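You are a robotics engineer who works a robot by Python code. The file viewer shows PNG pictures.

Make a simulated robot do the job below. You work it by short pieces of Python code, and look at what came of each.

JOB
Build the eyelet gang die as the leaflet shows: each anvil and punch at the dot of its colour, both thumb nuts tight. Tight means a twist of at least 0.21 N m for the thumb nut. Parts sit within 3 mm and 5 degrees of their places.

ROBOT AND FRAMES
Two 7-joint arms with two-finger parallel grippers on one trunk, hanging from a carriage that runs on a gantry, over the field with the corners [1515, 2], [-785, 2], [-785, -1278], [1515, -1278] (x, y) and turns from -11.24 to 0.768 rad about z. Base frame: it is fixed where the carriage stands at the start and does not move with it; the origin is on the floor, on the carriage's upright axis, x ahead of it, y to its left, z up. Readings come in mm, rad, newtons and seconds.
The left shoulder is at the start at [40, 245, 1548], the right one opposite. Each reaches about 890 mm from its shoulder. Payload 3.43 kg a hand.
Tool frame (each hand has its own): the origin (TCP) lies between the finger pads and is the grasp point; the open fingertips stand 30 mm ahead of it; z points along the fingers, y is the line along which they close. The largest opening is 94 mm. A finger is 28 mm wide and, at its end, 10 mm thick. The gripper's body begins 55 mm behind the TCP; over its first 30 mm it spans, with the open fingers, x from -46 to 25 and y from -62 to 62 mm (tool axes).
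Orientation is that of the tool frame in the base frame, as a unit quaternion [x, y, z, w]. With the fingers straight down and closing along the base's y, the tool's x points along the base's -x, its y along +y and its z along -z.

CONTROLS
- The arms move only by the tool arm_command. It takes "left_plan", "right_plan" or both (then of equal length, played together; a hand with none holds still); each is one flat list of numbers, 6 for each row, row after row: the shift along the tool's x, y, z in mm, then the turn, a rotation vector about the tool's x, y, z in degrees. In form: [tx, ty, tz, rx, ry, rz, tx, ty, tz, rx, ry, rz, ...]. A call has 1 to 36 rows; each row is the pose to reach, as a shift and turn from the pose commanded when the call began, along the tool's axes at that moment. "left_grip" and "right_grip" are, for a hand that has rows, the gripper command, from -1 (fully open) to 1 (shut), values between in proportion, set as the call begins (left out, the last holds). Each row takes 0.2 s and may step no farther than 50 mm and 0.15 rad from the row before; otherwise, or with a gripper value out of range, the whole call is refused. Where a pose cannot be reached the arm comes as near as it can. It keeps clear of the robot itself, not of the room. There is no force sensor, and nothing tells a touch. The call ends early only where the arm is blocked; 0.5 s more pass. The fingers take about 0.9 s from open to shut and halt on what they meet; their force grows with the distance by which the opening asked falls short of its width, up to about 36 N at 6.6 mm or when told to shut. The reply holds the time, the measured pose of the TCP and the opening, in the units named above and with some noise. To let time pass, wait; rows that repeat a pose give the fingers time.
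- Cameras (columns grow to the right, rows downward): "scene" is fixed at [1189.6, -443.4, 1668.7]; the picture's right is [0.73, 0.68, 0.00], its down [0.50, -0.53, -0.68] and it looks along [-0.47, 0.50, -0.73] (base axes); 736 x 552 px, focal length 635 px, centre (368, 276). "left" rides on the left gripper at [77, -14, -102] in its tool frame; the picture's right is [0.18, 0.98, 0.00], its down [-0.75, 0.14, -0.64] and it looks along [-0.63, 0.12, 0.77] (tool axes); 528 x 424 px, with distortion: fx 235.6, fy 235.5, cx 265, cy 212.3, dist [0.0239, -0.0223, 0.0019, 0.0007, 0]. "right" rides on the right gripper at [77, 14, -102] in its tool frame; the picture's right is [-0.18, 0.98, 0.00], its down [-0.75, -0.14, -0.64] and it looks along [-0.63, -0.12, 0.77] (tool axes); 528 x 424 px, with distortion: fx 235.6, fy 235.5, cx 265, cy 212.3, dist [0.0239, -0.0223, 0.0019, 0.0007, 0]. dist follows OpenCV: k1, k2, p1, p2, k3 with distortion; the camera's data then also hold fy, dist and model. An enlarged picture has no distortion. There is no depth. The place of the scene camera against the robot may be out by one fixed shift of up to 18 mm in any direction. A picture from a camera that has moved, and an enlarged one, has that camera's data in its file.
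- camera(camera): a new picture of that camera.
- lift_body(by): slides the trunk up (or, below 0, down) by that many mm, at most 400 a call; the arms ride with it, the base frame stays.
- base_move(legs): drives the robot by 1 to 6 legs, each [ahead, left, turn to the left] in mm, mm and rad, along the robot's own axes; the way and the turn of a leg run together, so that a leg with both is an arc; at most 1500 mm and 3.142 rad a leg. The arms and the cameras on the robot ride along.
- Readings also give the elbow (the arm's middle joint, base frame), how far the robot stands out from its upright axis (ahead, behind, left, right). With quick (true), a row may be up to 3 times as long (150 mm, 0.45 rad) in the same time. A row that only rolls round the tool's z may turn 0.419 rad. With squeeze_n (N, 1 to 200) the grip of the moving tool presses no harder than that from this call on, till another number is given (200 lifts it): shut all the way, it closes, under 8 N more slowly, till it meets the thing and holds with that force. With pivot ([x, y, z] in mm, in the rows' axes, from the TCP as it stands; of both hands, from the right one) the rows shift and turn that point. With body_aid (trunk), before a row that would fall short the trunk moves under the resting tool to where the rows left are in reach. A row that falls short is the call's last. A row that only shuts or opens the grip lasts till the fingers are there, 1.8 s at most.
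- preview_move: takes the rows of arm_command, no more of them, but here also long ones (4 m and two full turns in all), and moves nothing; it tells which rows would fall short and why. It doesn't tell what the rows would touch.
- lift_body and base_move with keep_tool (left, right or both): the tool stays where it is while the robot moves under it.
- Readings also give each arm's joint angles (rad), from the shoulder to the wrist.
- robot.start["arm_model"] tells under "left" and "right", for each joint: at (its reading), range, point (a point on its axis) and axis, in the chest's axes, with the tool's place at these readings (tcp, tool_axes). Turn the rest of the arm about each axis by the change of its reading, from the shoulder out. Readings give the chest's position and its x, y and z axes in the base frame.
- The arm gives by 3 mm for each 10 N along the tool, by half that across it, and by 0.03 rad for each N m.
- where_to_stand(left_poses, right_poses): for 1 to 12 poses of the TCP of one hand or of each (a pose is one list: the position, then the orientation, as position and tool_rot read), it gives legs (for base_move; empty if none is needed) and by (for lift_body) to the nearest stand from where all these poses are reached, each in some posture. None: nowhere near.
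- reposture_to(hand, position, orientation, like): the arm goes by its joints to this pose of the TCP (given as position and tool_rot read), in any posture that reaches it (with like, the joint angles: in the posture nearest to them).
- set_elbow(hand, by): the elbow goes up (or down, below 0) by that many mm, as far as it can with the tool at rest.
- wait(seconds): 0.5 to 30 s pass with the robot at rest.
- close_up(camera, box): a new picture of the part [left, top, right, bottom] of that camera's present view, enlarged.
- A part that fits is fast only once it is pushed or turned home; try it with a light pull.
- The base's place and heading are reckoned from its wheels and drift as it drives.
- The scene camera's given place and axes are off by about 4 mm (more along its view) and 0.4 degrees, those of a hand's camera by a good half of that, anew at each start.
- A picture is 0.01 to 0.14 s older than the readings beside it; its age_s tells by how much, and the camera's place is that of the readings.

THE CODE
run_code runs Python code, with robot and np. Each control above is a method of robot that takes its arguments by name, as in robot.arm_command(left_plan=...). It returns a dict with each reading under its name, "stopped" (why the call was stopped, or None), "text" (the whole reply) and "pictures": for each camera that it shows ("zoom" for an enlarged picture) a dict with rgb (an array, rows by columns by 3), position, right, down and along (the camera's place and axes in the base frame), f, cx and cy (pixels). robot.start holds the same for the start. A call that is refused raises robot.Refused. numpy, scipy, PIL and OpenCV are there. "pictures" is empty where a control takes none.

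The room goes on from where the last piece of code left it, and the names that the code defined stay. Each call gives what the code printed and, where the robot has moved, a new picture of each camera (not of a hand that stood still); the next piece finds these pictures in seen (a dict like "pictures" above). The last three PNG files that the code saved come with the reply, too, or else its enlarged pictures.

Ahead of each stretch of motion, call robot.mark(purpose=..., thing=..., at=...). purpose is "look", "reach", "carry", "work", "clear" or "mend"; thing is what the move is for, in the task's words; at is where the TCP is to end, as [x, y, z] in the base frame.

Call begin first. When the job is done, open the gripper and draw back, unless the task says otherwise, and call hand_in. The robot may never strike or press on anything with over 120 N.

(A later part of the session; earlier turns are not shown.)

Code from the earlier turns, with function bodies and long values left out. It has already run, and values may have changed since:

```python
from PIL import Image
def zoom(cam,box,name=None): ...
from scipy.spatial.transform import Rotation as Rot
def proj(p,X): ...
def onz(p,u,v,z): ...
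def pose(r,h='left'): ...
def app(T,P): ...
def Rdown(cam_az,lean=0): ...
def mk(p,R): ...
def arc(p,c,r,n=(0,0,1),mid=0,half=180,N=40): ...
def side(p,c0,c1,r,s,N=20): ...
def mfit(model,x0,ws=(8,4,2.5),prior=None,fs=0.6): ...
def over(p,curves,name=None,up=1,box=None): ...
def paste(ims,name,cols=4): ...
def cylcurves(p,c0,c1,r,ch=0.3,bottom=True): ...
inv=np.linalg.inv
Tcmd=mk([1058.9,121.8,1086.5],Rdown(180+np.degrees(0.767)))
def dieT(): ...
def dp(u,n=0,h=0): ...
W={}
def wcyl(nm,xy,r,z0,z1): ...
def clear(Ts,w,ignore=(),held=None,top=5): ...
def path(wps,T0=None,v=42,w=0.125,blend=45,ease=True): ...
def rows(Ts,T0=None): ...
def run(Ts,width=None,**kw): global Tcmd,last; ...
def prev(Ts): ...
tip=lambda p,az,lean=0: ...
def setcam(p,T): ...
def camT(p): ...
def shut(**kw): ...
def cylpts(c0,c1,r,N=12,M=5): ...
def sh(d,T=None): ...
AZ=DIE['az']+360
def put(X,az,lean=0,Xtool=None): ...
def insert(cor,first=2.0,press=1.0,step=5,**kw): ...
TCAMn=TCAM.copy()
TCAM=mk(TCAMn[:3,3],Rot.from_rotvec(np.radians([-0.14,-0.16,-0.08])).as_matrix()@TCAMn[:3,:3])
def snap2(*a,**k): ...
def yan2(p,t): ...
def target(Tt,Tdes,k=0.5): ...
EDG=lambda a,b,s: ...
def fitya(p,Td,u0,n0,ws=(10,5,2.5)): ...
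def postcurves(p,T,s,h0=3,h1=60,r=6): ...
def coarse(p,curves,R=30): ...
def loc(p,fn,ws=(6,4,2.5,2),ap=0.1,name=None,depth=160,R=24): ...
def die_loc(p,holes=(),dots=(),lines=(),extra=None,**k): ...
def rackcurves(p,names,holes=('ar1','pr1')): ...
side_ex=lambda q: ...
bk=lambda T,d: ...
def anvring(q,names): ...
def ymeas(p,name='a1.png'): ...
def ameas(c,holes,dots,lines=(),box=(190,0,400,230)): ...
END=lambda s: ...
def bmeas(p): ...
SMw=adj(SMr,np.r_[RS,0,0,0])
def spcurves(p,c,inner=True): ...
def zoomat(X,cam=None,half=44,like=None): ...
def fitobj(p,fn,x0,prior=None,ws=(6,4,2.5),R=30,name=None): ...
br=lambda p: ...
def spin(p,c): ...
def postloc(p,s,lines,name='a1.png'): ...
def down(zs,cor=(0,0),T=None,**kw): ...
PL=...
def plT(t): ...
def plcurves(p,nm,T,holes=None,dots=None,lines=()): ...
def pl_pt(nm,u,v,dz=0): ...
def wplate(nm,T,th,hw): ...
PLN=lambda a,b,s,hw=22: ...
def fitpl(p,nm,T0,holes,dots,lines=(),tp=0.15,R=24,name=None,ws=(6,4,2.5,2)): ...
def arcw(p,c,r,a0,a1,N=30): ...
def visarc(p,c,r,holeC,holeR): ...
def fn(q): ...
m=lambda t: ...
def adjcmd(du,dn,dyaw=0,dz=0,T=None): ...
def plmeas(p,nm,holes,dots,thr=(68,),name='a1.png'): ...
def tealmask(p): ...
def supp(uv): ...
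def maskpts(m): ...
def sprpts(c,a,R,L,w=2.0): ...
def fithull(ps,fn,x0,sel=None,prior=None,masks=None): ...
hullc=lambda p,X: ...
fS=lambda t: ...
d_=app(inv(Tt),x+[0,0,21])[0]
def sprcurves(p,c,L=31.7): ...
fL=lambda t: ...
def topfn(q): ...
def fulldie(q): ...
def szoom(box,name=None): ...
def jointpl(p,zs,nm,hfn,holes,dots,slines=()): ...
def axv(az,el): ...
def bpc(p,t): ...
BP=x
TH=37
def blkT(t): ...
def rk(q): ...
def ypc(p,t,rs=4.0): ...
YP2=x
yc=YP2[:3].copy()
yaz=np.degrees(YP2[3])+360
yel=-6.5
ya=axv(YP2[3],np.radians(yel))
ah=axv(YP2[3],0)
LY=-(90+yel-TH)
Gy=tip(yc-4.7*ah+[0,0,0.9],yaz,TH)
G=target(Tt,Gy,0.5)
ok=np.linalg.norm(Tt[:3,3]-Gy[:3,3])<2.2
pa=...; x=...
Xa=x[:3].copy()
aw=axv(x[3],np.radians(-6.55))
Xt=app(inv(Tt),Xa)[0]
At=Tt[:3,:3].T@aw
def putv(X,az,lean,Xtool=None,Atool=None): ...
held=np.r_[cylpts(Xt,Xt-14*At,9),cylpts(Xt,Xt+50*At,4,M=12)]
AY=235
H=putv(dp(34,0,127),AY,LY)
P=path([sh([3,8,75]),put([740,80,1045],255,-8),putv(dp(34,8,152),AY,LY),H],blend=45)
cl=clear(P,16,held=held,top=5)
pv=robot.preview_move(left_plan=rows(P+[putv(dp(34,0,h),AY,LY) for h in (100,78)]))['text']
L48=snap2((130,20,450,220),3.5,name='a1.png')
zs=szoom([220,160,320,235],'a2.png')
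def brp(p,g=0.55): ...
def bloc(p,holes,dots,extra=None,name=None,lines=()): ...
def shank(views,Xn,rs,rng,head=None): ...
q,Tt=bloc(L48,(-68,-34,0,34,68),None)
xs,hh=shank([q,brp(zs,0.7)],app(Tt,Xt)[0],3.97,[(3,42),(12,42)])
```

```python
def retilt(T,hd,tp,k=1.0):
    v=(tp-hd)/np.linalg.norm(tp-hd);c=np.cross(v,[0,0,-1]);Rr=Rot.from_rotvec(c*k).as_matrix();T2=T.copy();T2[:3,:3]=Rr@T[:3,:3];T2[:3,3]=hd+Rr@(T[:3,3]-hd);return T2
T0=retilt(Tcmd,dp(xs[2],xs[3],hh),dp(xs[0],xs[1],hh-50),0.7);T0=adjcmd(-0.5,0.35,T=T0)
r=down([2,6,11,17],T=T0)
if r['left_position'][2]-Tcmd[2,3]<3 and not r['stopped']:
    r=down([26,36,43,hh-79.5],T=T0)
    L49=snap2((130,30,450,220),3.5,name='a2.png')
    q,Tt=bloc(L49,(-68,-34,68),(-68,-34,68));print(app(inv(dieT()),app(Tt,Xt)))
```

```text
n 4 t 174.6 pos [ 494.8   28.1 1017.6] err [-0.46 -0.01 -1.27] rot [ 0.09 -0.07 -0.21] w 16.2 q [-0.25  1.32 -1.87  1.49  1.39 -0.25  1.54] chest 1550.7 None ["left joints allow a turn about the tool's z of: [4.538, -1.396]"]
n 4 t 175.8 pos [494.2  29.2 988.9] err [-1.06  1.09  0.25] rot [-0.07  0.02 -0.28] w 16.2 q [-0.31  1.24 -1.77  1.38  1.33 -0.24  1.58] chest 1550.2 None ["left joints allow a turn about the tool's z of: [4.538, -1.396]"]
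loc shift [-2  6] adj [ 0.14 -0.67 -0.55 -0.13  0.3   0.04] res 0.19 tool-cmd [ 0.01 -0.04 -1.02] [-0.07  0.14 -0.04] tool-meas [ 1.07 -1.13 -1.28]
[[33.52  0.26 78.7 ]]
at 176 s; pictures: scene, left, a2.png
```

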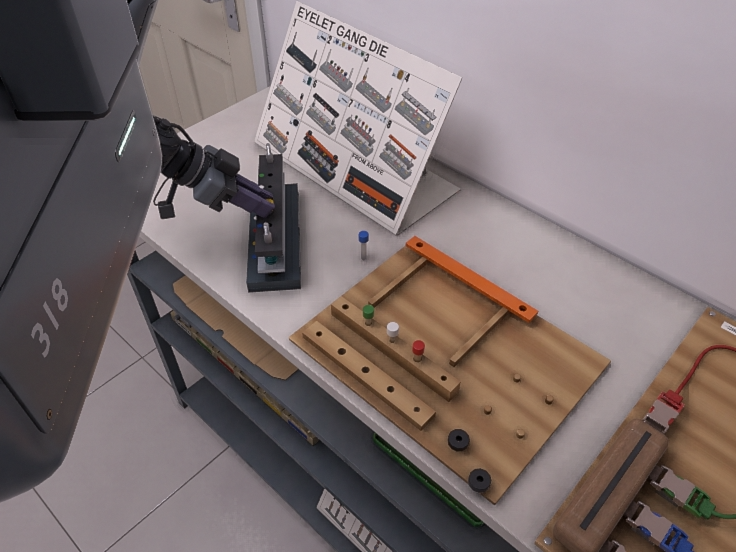

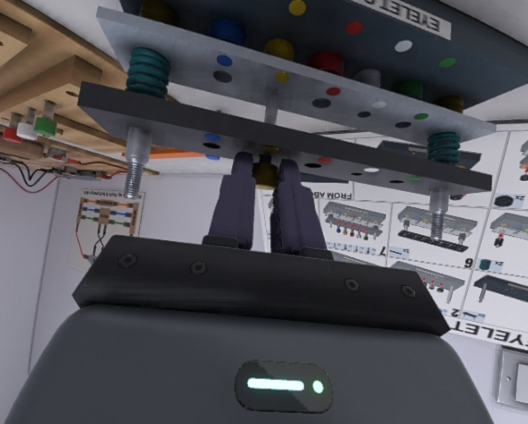

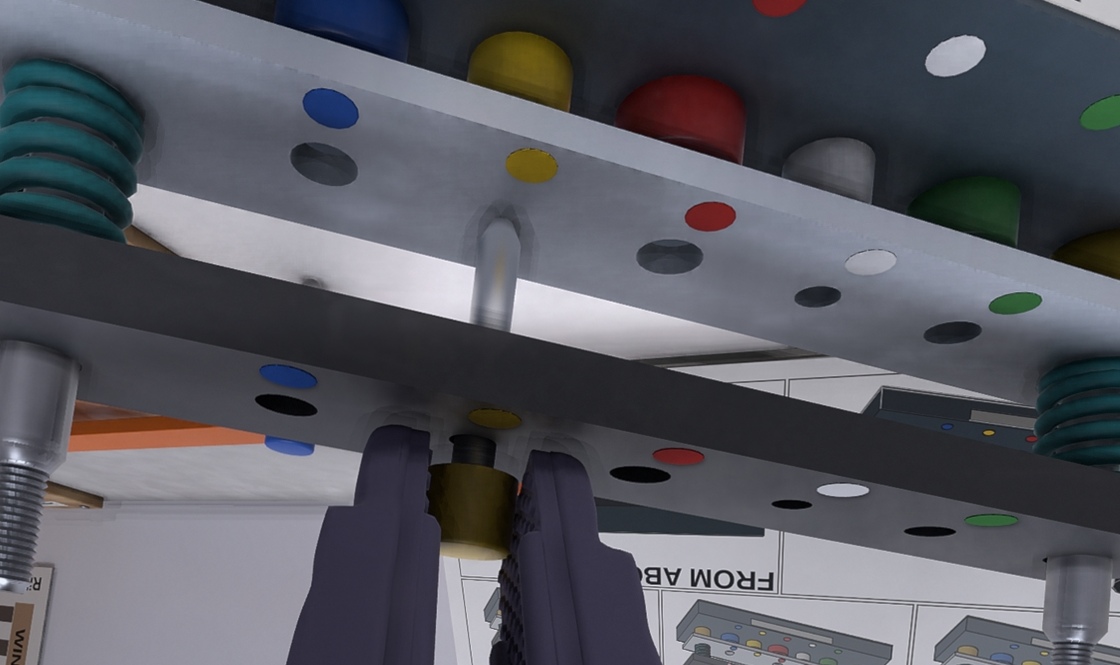

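```python
robot.mark(purpose='clear',thing='yellow punch',at=Tcmd[:3,3].tolist())
run([Tcmd],width=34)
L50=snap2((130,30,450,220),3.5,name='a2.png')
q,Tt=bloc(L50,(-68,-34,68),(-68,-34,68))
def headc(p,t): return cylcurves(p,dp(t[0],t[1],t[2]),dp(t[0],t[1],t[2]+14),8.95)
zz=brp(zoomat(dp(34,0,82),like=q))
for h0 in (72,78):
    x,e=mfit(lambda t:headc(zz,t),[34,0.25,h0],ws=(10,5,3),prior=[1,.3,5]);print(h0,x,e)
Image.fromarray(zz['rgb']).save('a1.png')
z2=zoomat(dp(34,0,32),like=q);Image.fromarray(z2['rgb']).save('a3.png')
```

```text
n 1 t 176.5 pos [494.3  29.2 988.8] err [-0.96  1.09  0.15] rot [-0.04  0.1  -0.07] w 34.5 q [-0.31  1.24 -1.77  1.38  1.33 -0.24  1.58] chest 1550.2 None ["left joints allow a turn about the tool's z of: [4.538, -1.396]"]
loc shift [-1  6] adj [ 0.1  -0.67 -0.59 -0.11  0.3   0.02] res 0.23 tool-cmd [ 0.1  -0.04 -1.08] [-0.03  0.14 -0.05] tool-meas [ 1.06 -1.13 -1.23]
72 [33.39  0.72 71.69] 0.27526813513730986
78 [33.47  0.23 77.9 ] 0.4086566597151973
at 177 s; pictures: scene, left, a2.png, a1.png, a3.png
```

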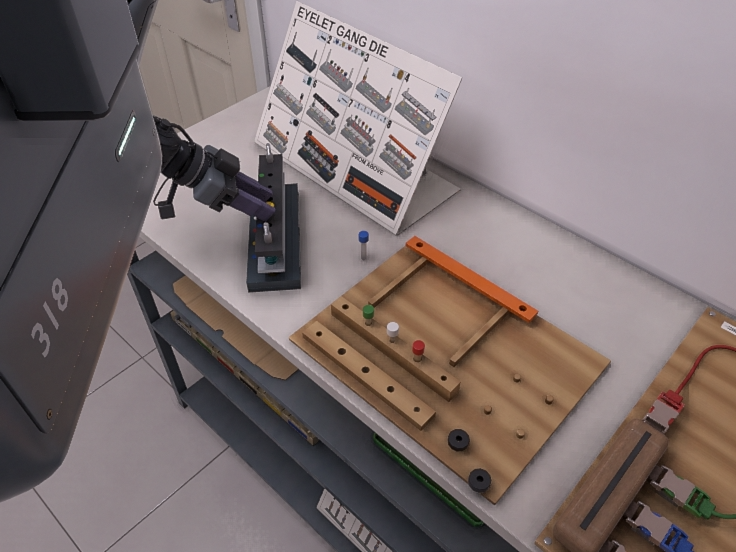

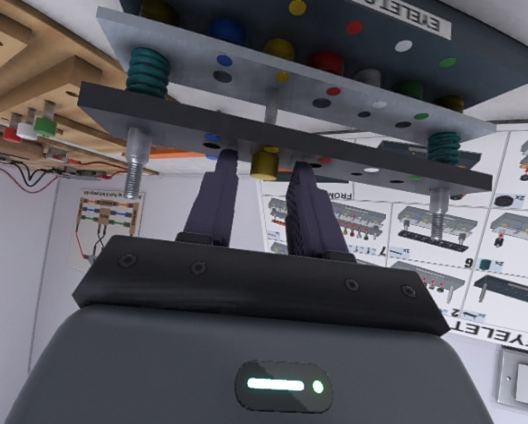

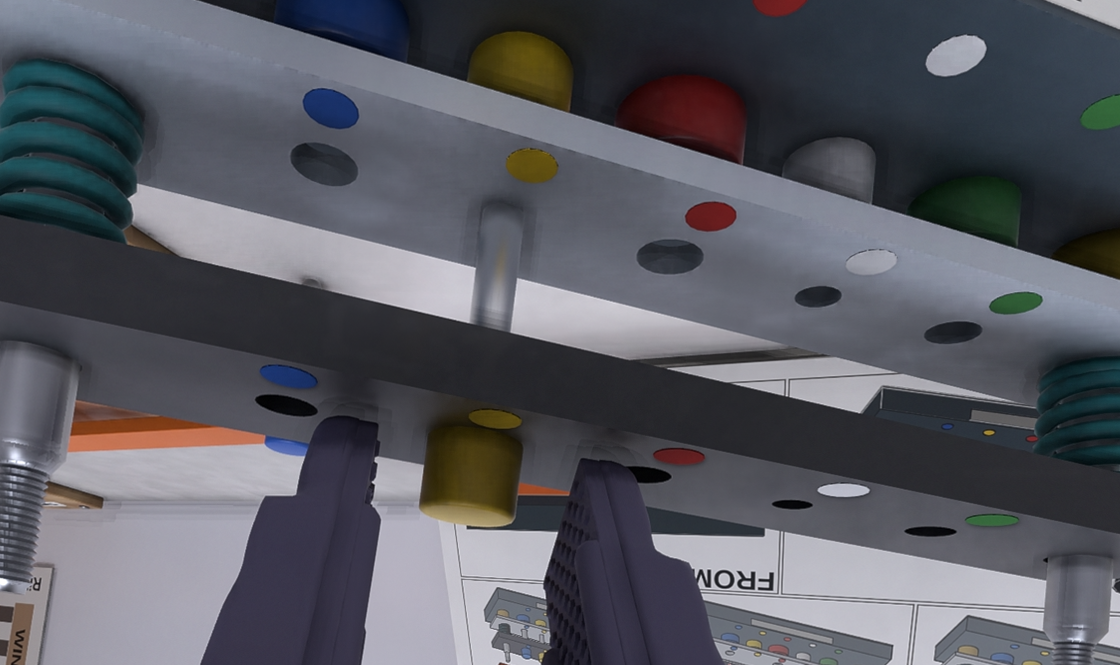

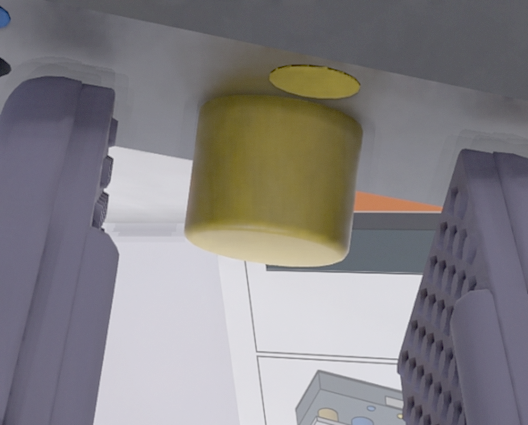

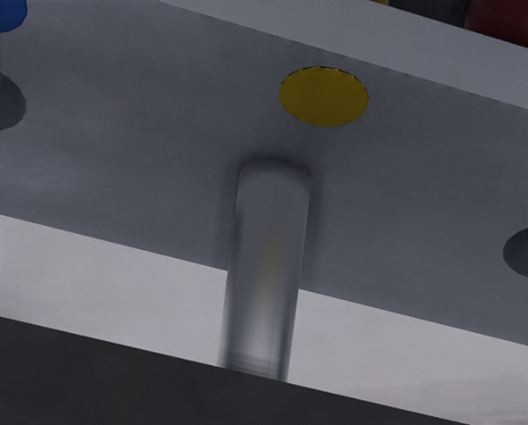

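```python
wcyl('P_yellow',dp(34),9,954.6,968.6)
BPc=onz(SMw,*proj(SMw,[BP[0],BP[1],912]),910);wcyl('p_blue',BPc,9,860,924);print(BPc)
Gb=tip(BPc+[0,0,3],290);Hb=sh([0,0,26],Gb)
P=path([sh([-4,-5,42]),tip([610,110,1005],275,-12),Hb],blend=35);cl=clear(P,36,top=5);print(len(P),cl)
Xt=app(inv(Gb),BPc)[0]
P2=path([sh([0,0,125],Gb),put(dp(68,4,142),AZ),put(dp(68,0,126),AZ),put(dp(68,0,72),AZ)],T0=Gb)
pv=robot.preview_move(left_plan=rows(P+[Gb]+P2))['text'];print(pv);assert cl[0][0]>5 and 'every row' in pv
robot.mark(purpose='reach',thing='blue punch',at=Gb[:3,3].tolist())
run(P,width=36)
zz=snap2((205,85,325,190),4.4,name=None);Tt=camT(zz)@inv(TCAM)
def pcurves(p,t,rs): c=np.array(t[:3]);return cylcurves(p,c,c+[0,0,14],8.95)+[(p,side(p,c-[0,0,20],c-[0,0,42],rs,s)) for s in (1,-1)]
x=fitobj(zz,lambda p,t:pcurves(p,t,4.95),BPc,prior=[5,5,1],name='a1.png');d_=app(inv(Tt),x)[0];print('in tool',d_,'tool-cmd',Tt[:3,3]-Tcmd[:3,3])
```

```text
[638.76 139.92 910.  ]
13 [(14.8, 'fing', 'P_yellow', 0), (17.5, 'fing', 'p_blue', 12), (23.6, 'fing', 'black', 0), (36.4, 'fing', 'neartip', 2), (40.4, 'fing', 'nearpost', 0)]
left hand would fall short: row 23, 24 (row 23: joint 3, 7 at its end (1 is at the shoulder); short by 21.0 mm and 0.0 rad; another posture of the arm reaches the last pose; with body_aid the robot looks for a place from which the rows are in reach)
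Traceback (most recent call last):
  File "code122", line 8, in <module>
    pv=robot.preview_move(left_plan=rows(P+[Gb]+P2))['text'];print(pv);assert cl[0][0]>5 and 'every row' in pv
                                                                              ^^^^^^^^^^^^^^^^^^^^^^^^^^^^^^^^
AssertionError
at 177 s; pictures: scene
```

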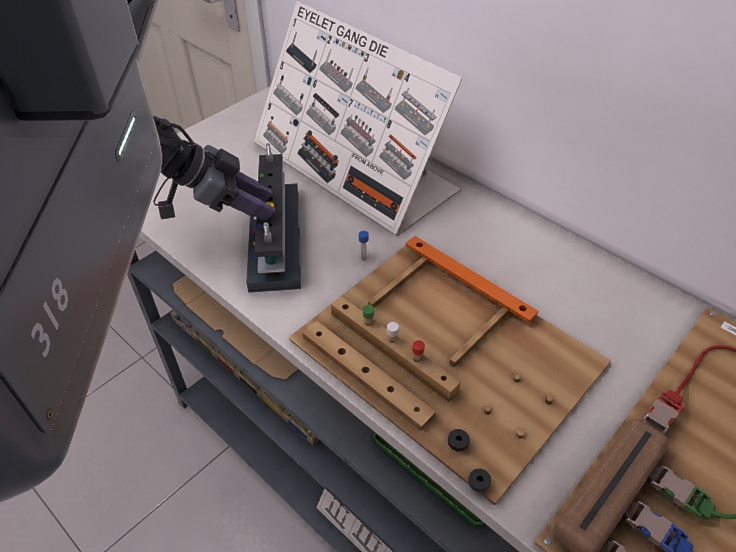

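```python
AP=145
Gb=tip(BPc+[0,0,3],180);Hb=sh([0,0,26],Gb)
P=path([sh([-4,-5,42]),tip([610,110,1005],195,-12),Hb],blend=35);cl=clear(P,36,top=5);print(len(P),cl)
Xt=app(inv(Gb),BPc)[0]
P2=path([sh([0,0,125],Gb),put(dp(68,4,142),AP),put(dp(68,0,126),AP),put(dp(68,0,72),AP)],T0=Gb)
pv=robot.preview_move(left_plan=rows(P+[Gb]+P2))['text'];print(pv);assert cl[0][0]>5 and 'every row' in pv
robot.mark(purpose='reach',thing='blue punch',at=Gb[:3,3].tolist())
run(P,width=36)
zz=snap2((205,85,325,190),4.4,name=None);Tt=camT(zz)@inv(TCAM)
def pcurves(p,t,rs): c=np.array(t[:3]);return cylcurves(p,c,c+[0,0,14],8.95)+[(p,side(p,c-[0,0,20],c-[0,0,42],rs,s)) for s in (1,-1)]
x=fitobj(zz,lambda p,t:pcurves(p,t,4.95),BPc,prior=[5,5,1],name='a1.png');d_=app(inv(Tt),x)[0];print('in tool',d_,'tool-cmd',Tt[:3,3]-Tcmd[:3,3])
```

```text
13 [(14.8, 'fing', 'P_yellow', 0), (17.5, 'fing', 'p_blue', 12), (23.5, 'fing', 'black', 0), (36.5, 'fing', 'neartip', 2), (40.4, 'fing', 'nearpost', 0)]
every row is in reach
n 13 t 179.6 pos [638.7 138.8 971.1] err [-0.06 -1.12  2.1 ] rot [-0.11 -0.11  0.  ] w 36.1 q [ 0.17  1.41 -1.14  1.58 -0.61 -0.16  0.84] chest 1550.2 None ["left joints allow a turn about the tool's z of: [3.84, -2.094]"]
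fit [638.74 143.12 907.87] shift [19 -3] res 0.16
in tool [-0.58  3.04 63.9 ] tool-cmd [-0.87  0.4   2.78]
at 180 s; pictures: scene, left, a1.png
```

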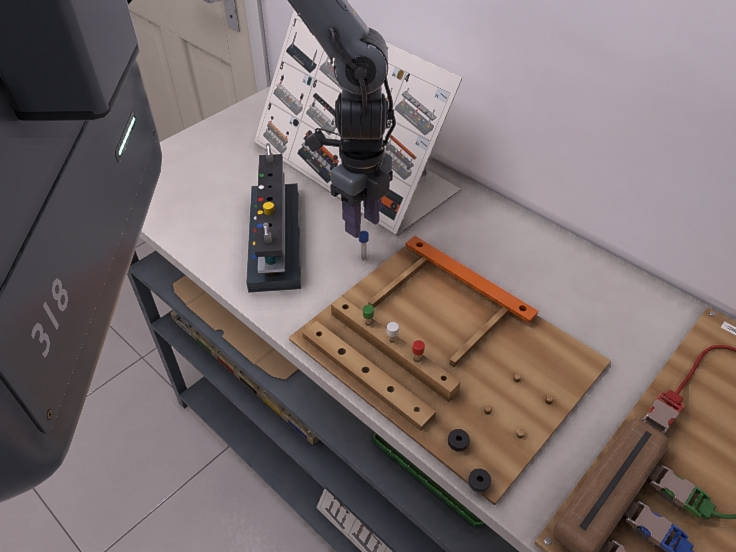

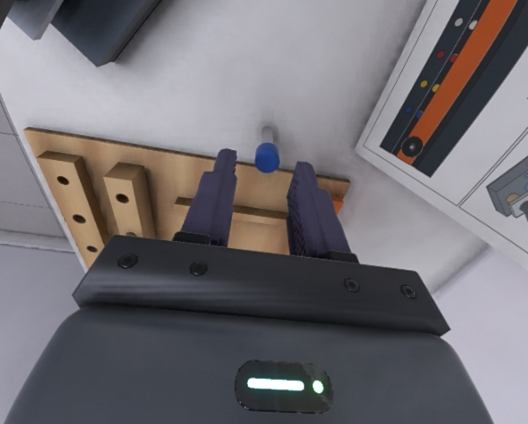

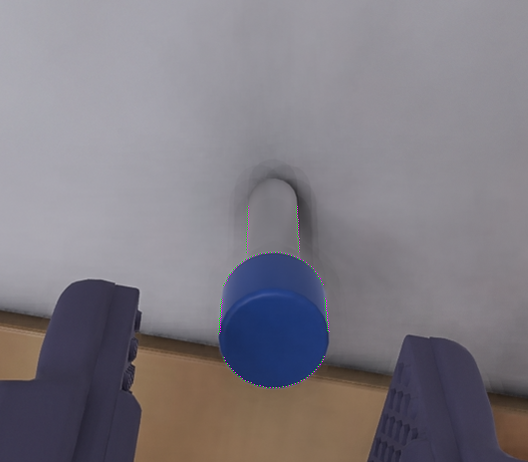

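```python
import inspect
print(np.round(Tcmd,3)); print(np.round(pose(last),3)); print(BPc)
print(list(W.keys()))
r=robot.camera(camera='left'); 
from PIL import Image
Image.fromarray(r['pictures']['left']['rgb']).resize((1056,848)).save('l.png')
r=robot.camera(camera='scene'); 
Image.fromarray(r['pictures']['scene']['rgb']).resize((1104,828)).save('s.png')
```

```text
<lambda> (p, az, lean=0)
[[ -1.     0.     0.   638.76]
 [  0.     1.     0.   139.92]
 [  0.     0.    -1.   969.  ]
 [  0.     0.     0.     1.  ]]
[[ -1.    0.    0.  638.7]
 [ -0.    1.   -0.  138.8]
 [ -0.   -0.   -1.  971.1]
 [  0.    0.    0.    1. ]]
[638.76 139.92 910.  ]
['table', 'wall', 'tray', 'arack', 'prack', 'orange', 'board', 'cushion', 'leaflet', 'base', 'farpost', 'fartip', 'nearpost', 'neartip', 'p_green', 'p_white', 'p_red', 'p_blue', 'nut1', 'nut2', 'a_white', 'a_green', 'a_yellow', 'a_red', 'a_blue', 'peg0', 'peg1', 'peg2', 'peg3', 'spF', 'spN', 'stripper', 'sprF', 'sprN', 'black', 'rail1', 'rail2', 'P_yellow']
at 180 s; pictures: l.png, s.png
```

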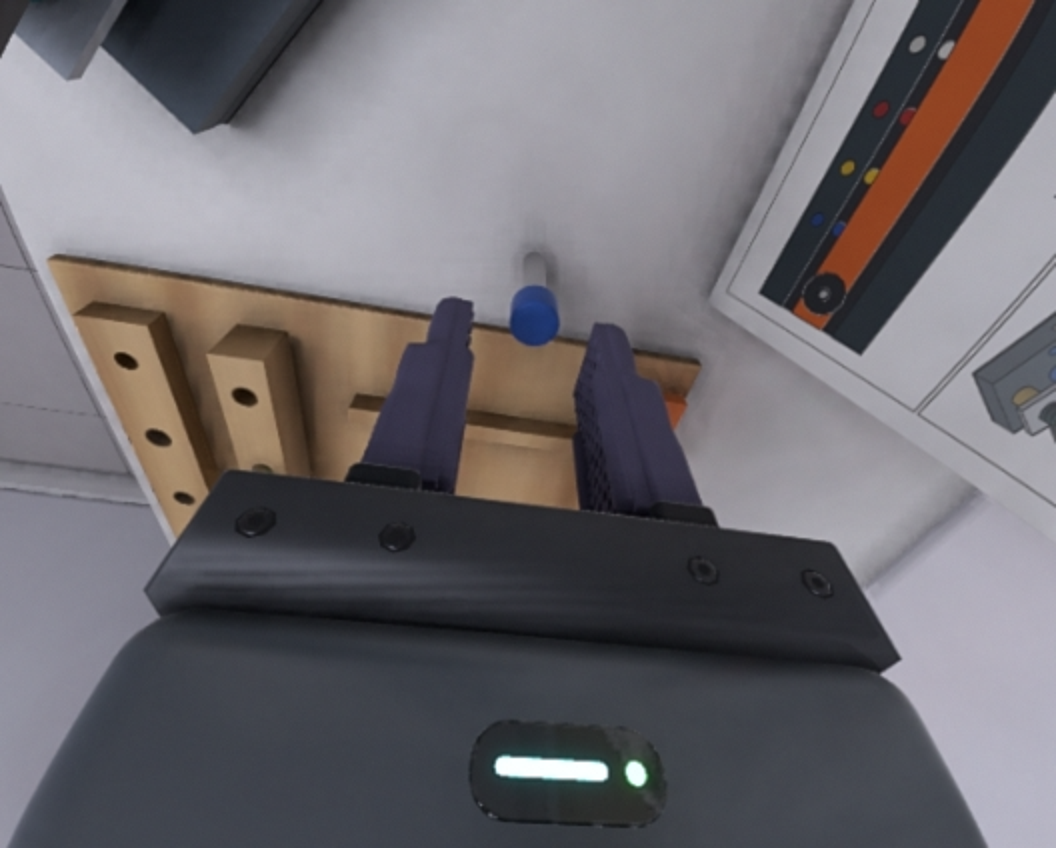

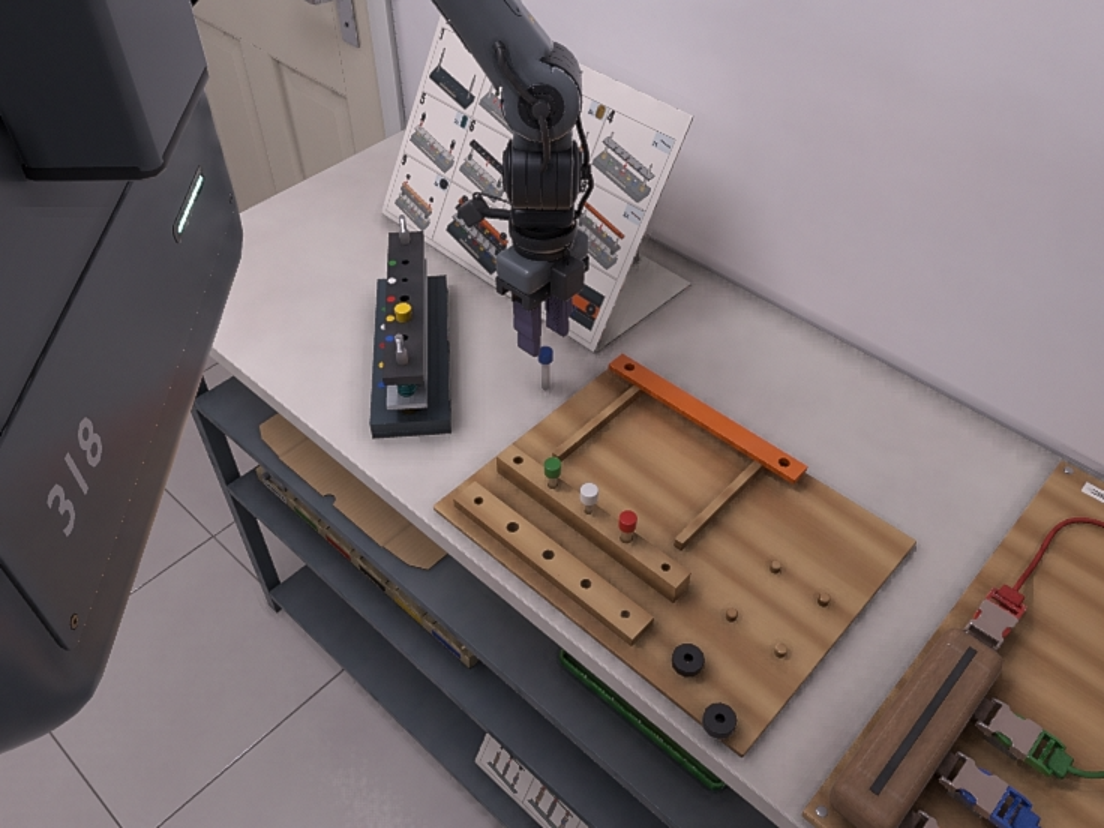

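```python
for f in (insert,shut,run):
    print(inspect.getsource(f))
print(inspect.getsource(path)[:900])
print(TCAM, TCAMn)
L51=snap2((130,60,400,260),3,'a1.png')
z=zoomat([638.7,143.1,905],like=L51)
x=fitobj(z,lambda p,t:pcurves(p,t,5.0),[638.7,143.1,908.5],prior=[4,4,2],name='a2.png')
Tt=camT(L51)@inv(TCAM)
print('in tool',app(inv(Tt),x[:3]), Tt[:3,3]-Tcmd[:3,3])
```

```text
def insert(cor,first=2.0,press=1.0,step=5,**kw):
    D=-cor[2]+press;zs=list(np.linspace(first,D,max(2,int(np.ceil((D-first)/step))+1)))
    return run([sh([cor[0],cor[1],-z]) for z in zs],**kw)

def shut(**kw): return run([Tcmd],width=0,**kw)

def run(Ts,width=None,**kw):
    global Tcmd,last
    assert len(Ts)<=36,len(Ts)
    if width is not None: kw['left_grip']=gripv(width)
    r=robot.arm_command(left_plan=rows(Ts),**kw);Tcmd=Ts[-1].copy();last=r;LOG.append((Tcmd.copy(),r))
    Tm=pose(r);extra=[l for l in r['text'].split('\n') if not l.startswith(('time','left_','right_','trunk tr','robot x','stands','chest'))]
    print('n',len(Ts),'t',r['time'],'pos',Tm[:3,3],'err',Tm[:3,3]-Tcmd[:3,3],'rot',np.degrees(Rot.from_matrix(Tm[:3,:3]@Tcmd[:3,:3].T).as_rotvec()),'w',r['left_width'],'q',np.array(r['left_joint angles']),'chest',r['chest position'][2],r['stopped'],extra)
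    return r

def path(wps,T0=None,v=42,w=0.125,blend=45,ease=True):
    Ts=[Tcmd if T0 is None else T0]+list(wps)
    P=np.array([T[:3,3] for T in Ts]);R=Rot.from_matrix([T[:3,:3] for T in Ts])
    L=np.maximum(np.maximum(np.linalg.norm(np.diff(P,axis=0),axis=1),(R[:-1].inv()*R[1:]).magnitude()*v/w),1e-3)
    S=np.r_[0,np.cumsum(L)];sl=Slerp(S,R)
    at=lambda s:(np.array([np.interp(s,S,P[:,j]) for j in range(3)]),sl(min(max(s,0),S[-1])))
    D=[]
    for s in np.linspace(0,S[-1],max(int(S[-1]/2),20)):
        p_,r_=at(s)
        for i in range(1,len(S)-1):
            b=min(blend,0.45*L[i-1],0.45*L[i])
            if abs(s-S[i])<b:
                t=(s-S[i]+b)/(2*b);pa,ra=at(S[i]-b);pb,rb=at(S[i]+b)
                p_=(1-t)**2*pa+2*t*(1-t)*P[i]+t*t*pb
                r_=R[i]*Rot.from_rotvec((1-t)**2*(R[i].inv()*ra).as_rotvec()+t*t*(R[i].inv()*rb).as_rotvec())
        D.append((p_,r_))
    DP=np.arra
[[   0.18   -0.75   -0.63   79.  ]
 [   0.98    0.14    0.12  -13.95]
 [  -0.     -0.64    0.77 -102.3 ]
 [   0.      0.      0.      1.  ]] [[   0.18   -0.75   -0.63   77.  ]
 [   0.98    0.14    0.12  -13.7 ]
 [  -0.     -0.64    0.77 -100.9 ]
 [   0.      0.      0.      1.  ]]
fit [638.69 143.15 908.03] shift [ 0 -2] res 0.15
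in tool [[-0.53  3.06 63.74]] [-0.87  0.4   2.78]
at 180 s; pictures: a1.png, a2.png
```

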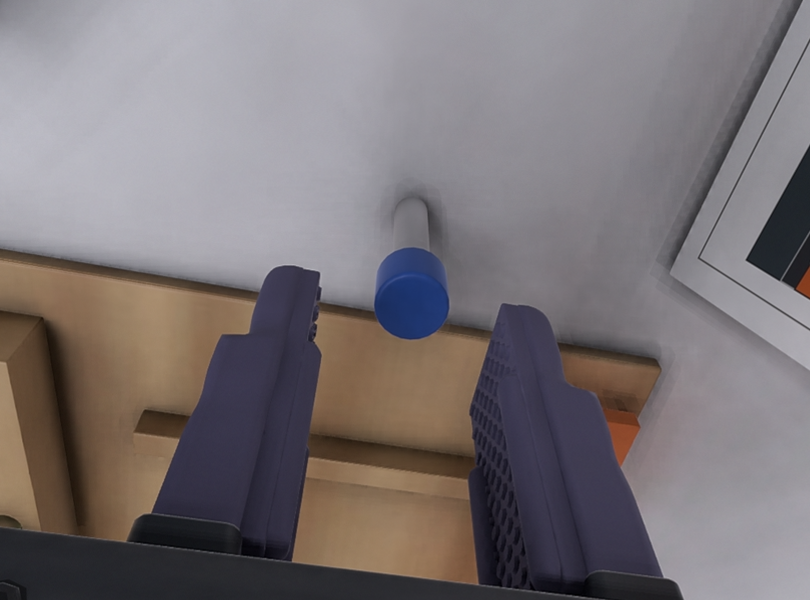

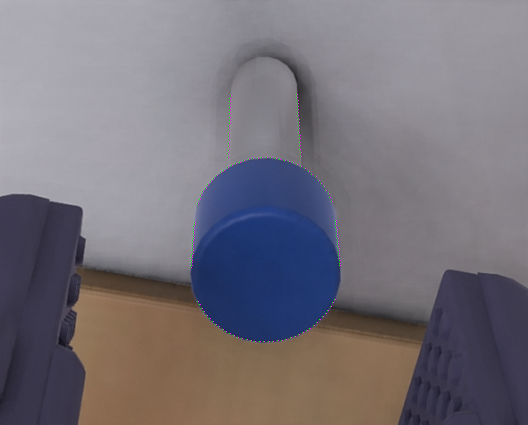

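```python
robot.mark(purpose='reach',thing='blue punch',at=list(Tcmd[:3,3]+[0,2.5,-28.5]))
r=run([sh([0,1.5,-5]),sh([0,2.5,-14]),sh([0,2.5,-23]),sh([0,2.5,-28.5])])
L52=snap2((130,60,400,260),3,'a1.png')
z=zoomat([638.7,143.1,908],like=L52)
x=fitobj(z,lambda p,t:pcurves(p,t,5.0),[638.7,143.1,908.5],prior=[4,4,2],name='a2.png')
Tt=camT(L52)@inv(TCAM)
print('in tool',app(inv(Tt),x[:3]), Tt[:3,3]-Tcmd[:3,3])
```

```text
n 4 t 180.7 pos [639.  143.  941.3] err [0.24 0.58 0.8 ] rot [0.   0.23 0.  ] w 36.1 q [ 0.18  1.32 -1.14  1.46 -0.6  -0.16  0.79] chest 1550.2 None ["left joints allow a turn about the tool's z of: [3.84, -2.269]"]
fit [638.64 140.7  906.78] shift [-21 -13] res 0.13
in tool [[-1.09 -1.58 34.69]] [-1.16 -0.11  0.96]
at 181 s; pictures: scene, left, a1.png, a2.png
```

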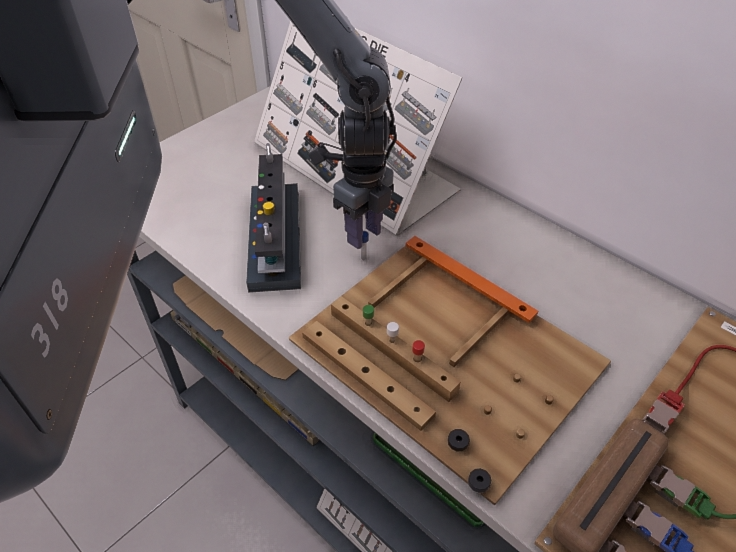

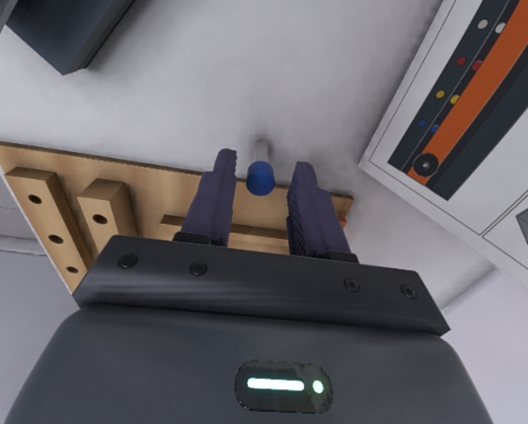

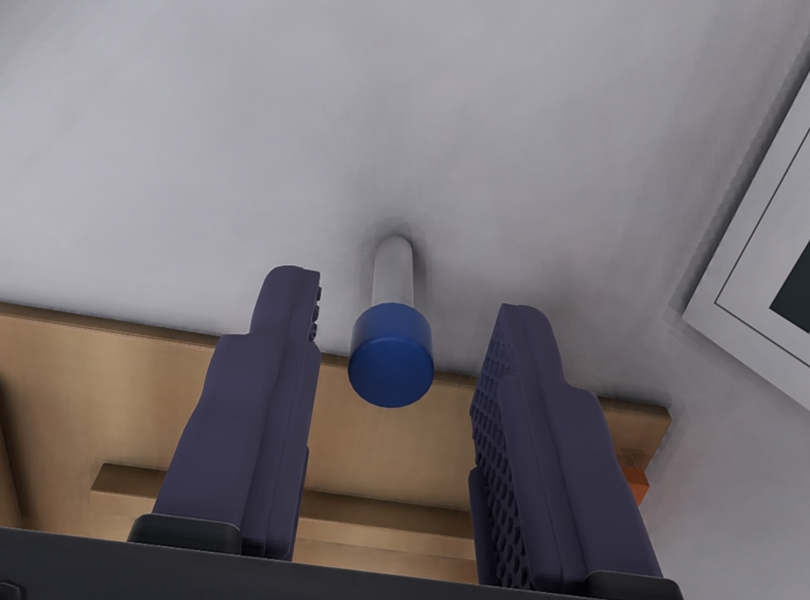

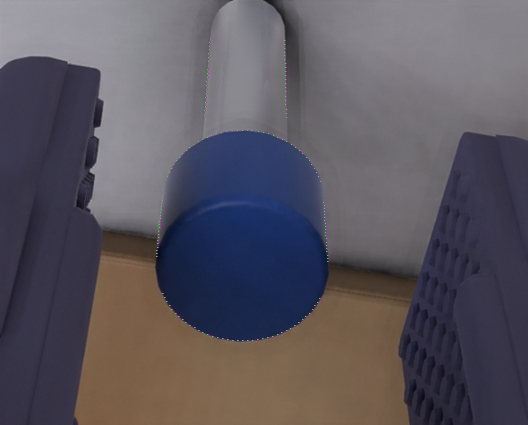

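```python
robot.mark(purpose='reach',thing='blue punch',at=list(Tcmd[:3,3]+[0,-1.2,-0.5]))
T=sh([0,-1.2,-0.5]); r=run([T,T,T,T],width=0)
L53=snap2((130,60,400,260),3,'a1.png')
z=zoomat([638.7,142,900],like=L53)
x=fitobj(z,lambda p,t:[c for i,c in enumerate(pcurves(p,t,5.0)) if i not in (1,2)],[638.7,141.5,908.5],prior=[4,4,2],name='a2.png')
Tt=camT(L53)@inv(TCAM)
print('in tool',app(inv(Tt),x[:3]), Tt[:3,3]-Tcmd[:3,3])
```

```text
n 4 t 181.6 pos [637.2 142.3 939.8] err [-1.56  1.08 -0.2 ] rot [0.   0.23 0.  ] w 16.6 q [ 0.18  1.32 -1.14  1.46 -0.6  -0.16  0.79] chest 1550.2 None ["left joints allow a turn about the tool's z of: [3.84, -2.269]"]
fit [638.96 140.88 908.39] shift [-5  0] res 0.76
in tool [[-0.66 -0.18 32.18]] [-0.37 -0.14  0.58]
at 182 s; pictures: scene, left, a1.png, a2.png
```

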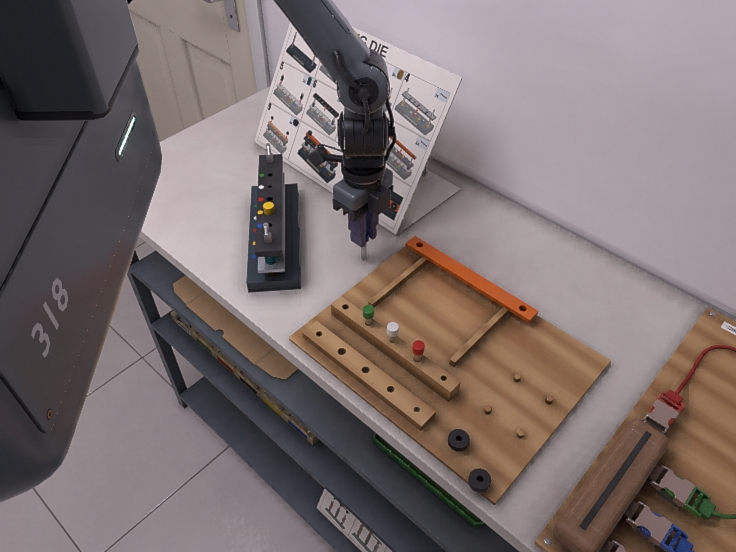

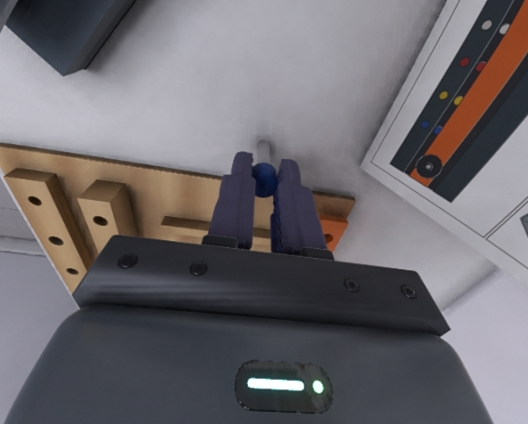

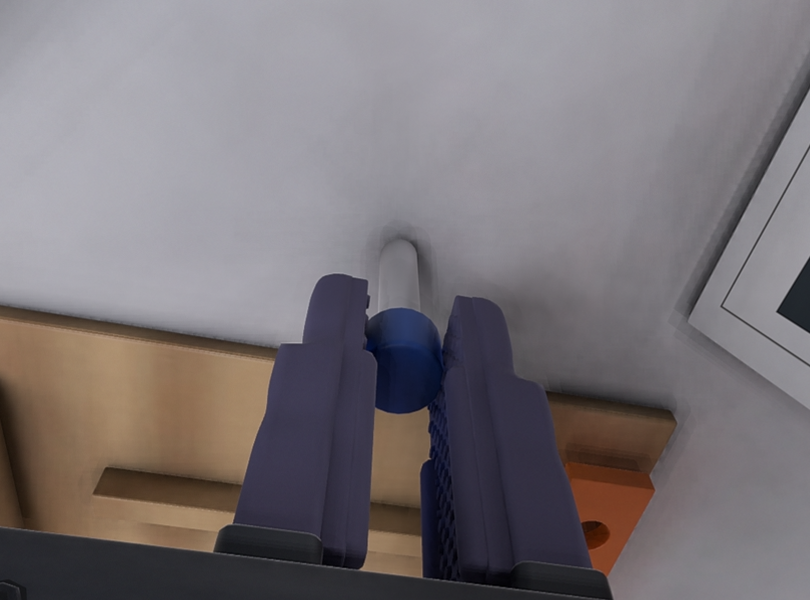

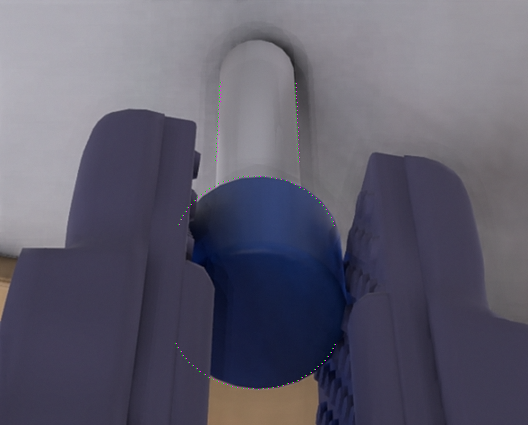

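```python
W.pop('p_blue',None)
Xt=np.array([-0.7,0,33.0]); AP=145
H=put(dp(68,0.25,127),AP)
up=sh([0,0,112]); mid=put(dp(68,25,136),AP)
P=path([up,mid,H],blend=40)
held=cylpts([Xt[0],0,33],[Xt[0],0,83],5) if False else np.array([[Xt[0]+5*np.cos(a),5*np.sin(a),z] for a in np.linspace(0,6.28,12) for z in np.linspace(33,83,8)])
print(len(P),clear(P[2:],18,held=held)); prev(P)
```

```text
10 [(5.2, 'held', 'black', 7), (20.0, 'held', 'P_yellow', 7), (29.1, 'held', 'nearpost', 7), (29.9, 'held', 'sprN', 7), (30.4, 'fing', 'neartip', 7)]
preview: every row is in reach
at 182 s; pictures: scene
```

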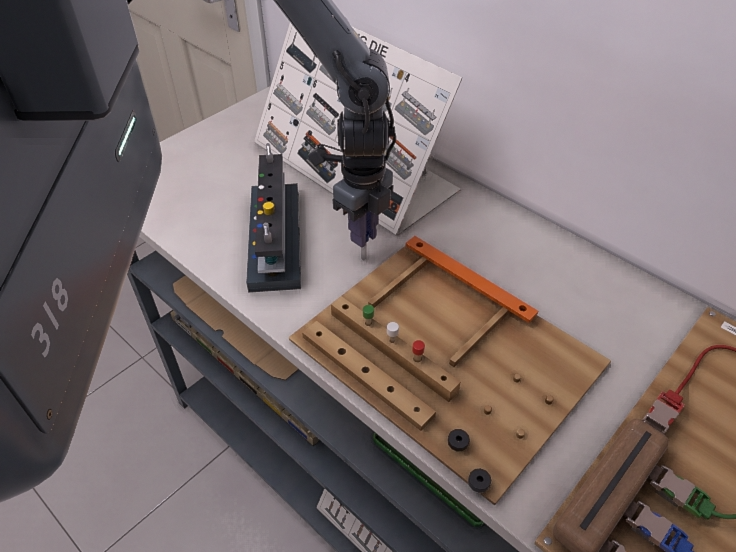

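```python
robot.mark(purpose='carry',thing='blue punch',at=list(put(dp(68,0.25,72),AP)[:3,3]))
r=run(P)
L54=snap2((110,20,420,260),3,'a1.png')
zs=szoom([225,185,325,260],'a2.png')
```

```text
n 10 t 184.2 pos [ 531.6   22.8 1042.2] err [-0.79 -0.26 -0.4 ] rot [ 0.29 -0.21 -0.17] w 16.6 q [-0.01  1.79 -1.46  1.99 -0.1  -0.2   0.24] chest 1549.0 None ["left joints allow a turn about the tool's z of: [3.316, -2.793]"]
at 184 s; pictures: scene, left, a1.png, a2.png
```

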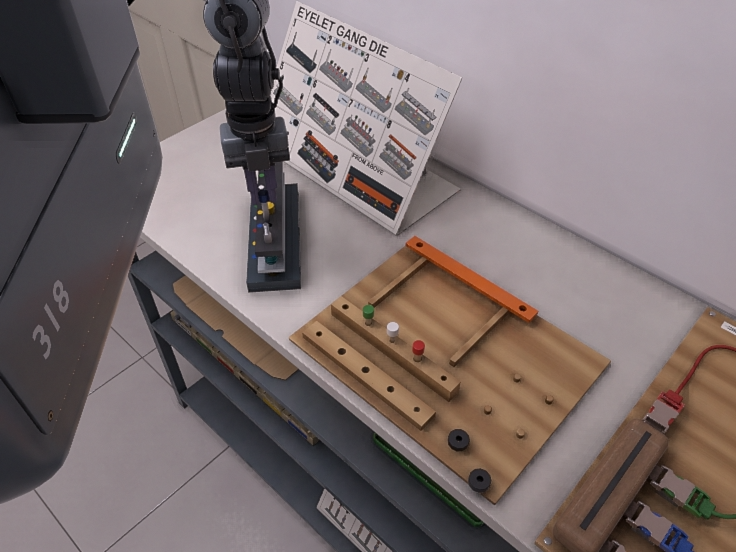

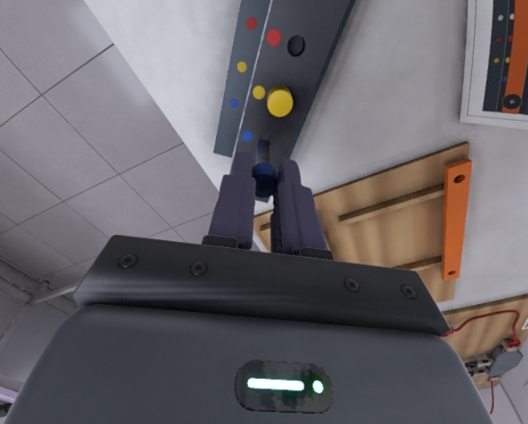

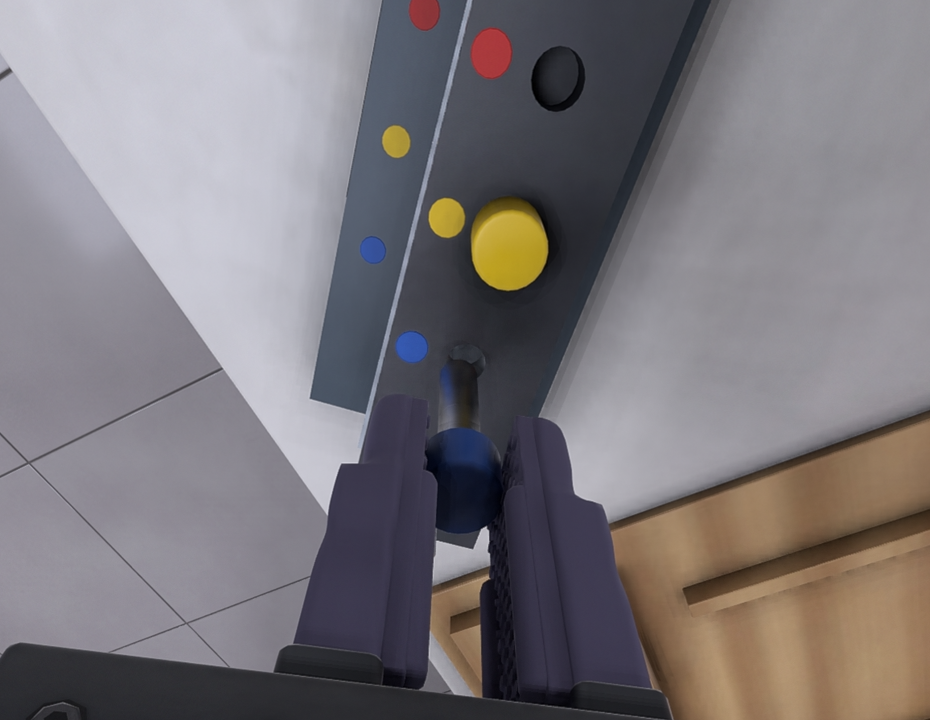

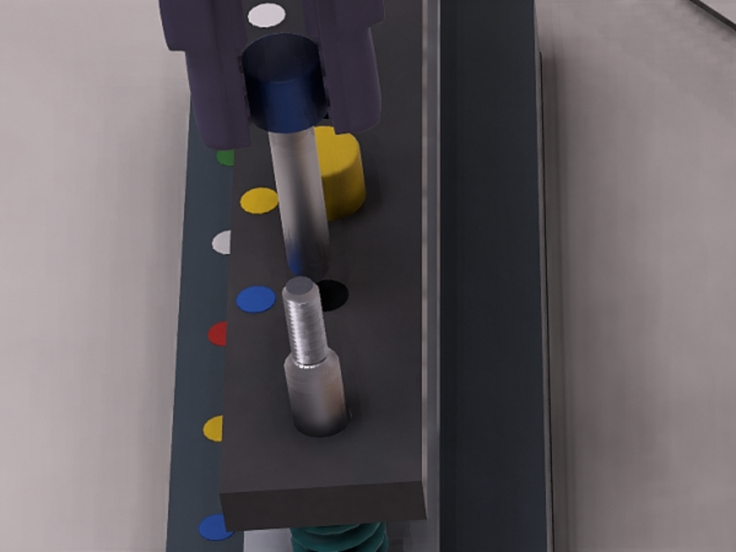

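```python
q,Tt=bloc(L54,(0,),(0,34,68),name='a3.png')
Xn=app(Tt,Xt)
zq=zoomat(dp(68,0,95),like=q)
x,hh=shank([brp(zq,0.6),brp(zs,0.7)],Xn,5.0,[(20,42),(10,42)])
```

```text
loc shift [ 1 -2] adj [ 0.51 -0.28 -1.75 -0.02 -0.01  0.03] res 0.15 tool-cmd [-0.86 -1.45 -1.4 ] [ 0.16 -0.04  0.04] tool-meas [-0.07 -1.18 -1.  ]
pred head [ 68.28  -1.32 125.6 ] fit tip [67.83 -1.73] head [68.02 -1.29] res 0.19
at 184 s; pictures: a3.png, a1.png
```

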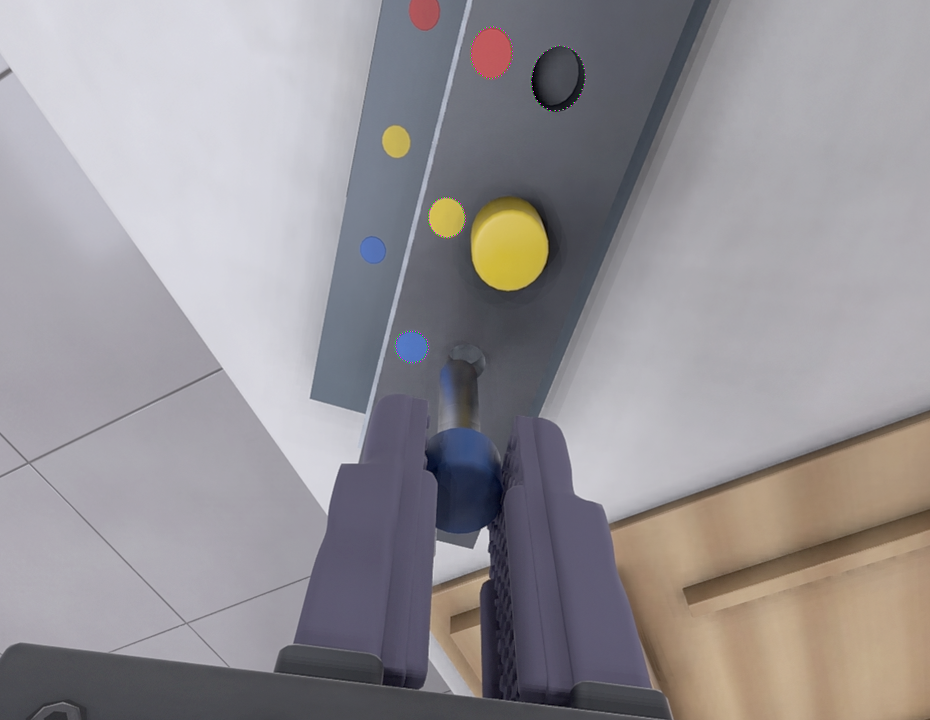

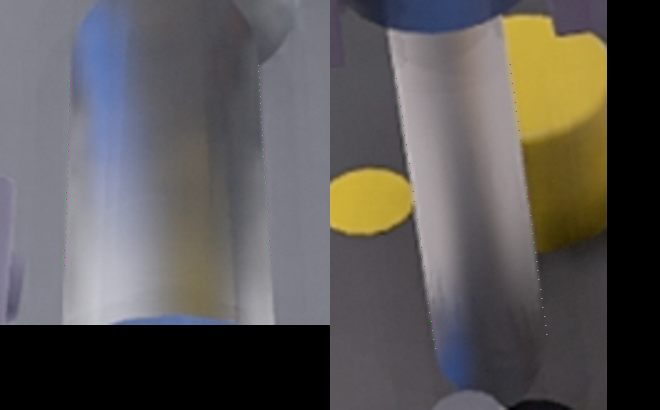

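```python
zq=zoomat(dp(68,0,112),like=q)
A,B=brp(zq,0.55),brp(zs,0.6)
def hcur(p,t,half=45):
    c0=dp(t[0],t[1],t[2]);c1=dp(t[0],t[1],t[2]+14)
    return [(p,arc(p,c1-[0,0,0.15],8.8,(0,0,1),180,half)),(p,arc(p,c0,8.95,(0,0,1),0,half))]
m=lambda t:hcur(A,t,35)+hcur(B,t,50)
xh,e=mfit(m,[68.2,-1.3,125.6],ws=(9,6,3,2),prior=[3,2,3]);print(xh,e)
paste([over(A,m(xh),up=1.3),over(B,m(xh),up=1.6,box=(170,0,470,350))],'a1.png')
# hole check in the scene zoom
cv=plcurves(B,'black',PL['black']['T'],(68,),(34,68,-34))
over(B,cv+postcurves(B) if False else cv,'a2.png',up=1.5)
```

```text
[ 67.89  -1.19 126.91] 0.7805344636995897
at 184 s; pictures: a1.png, a2.png
```

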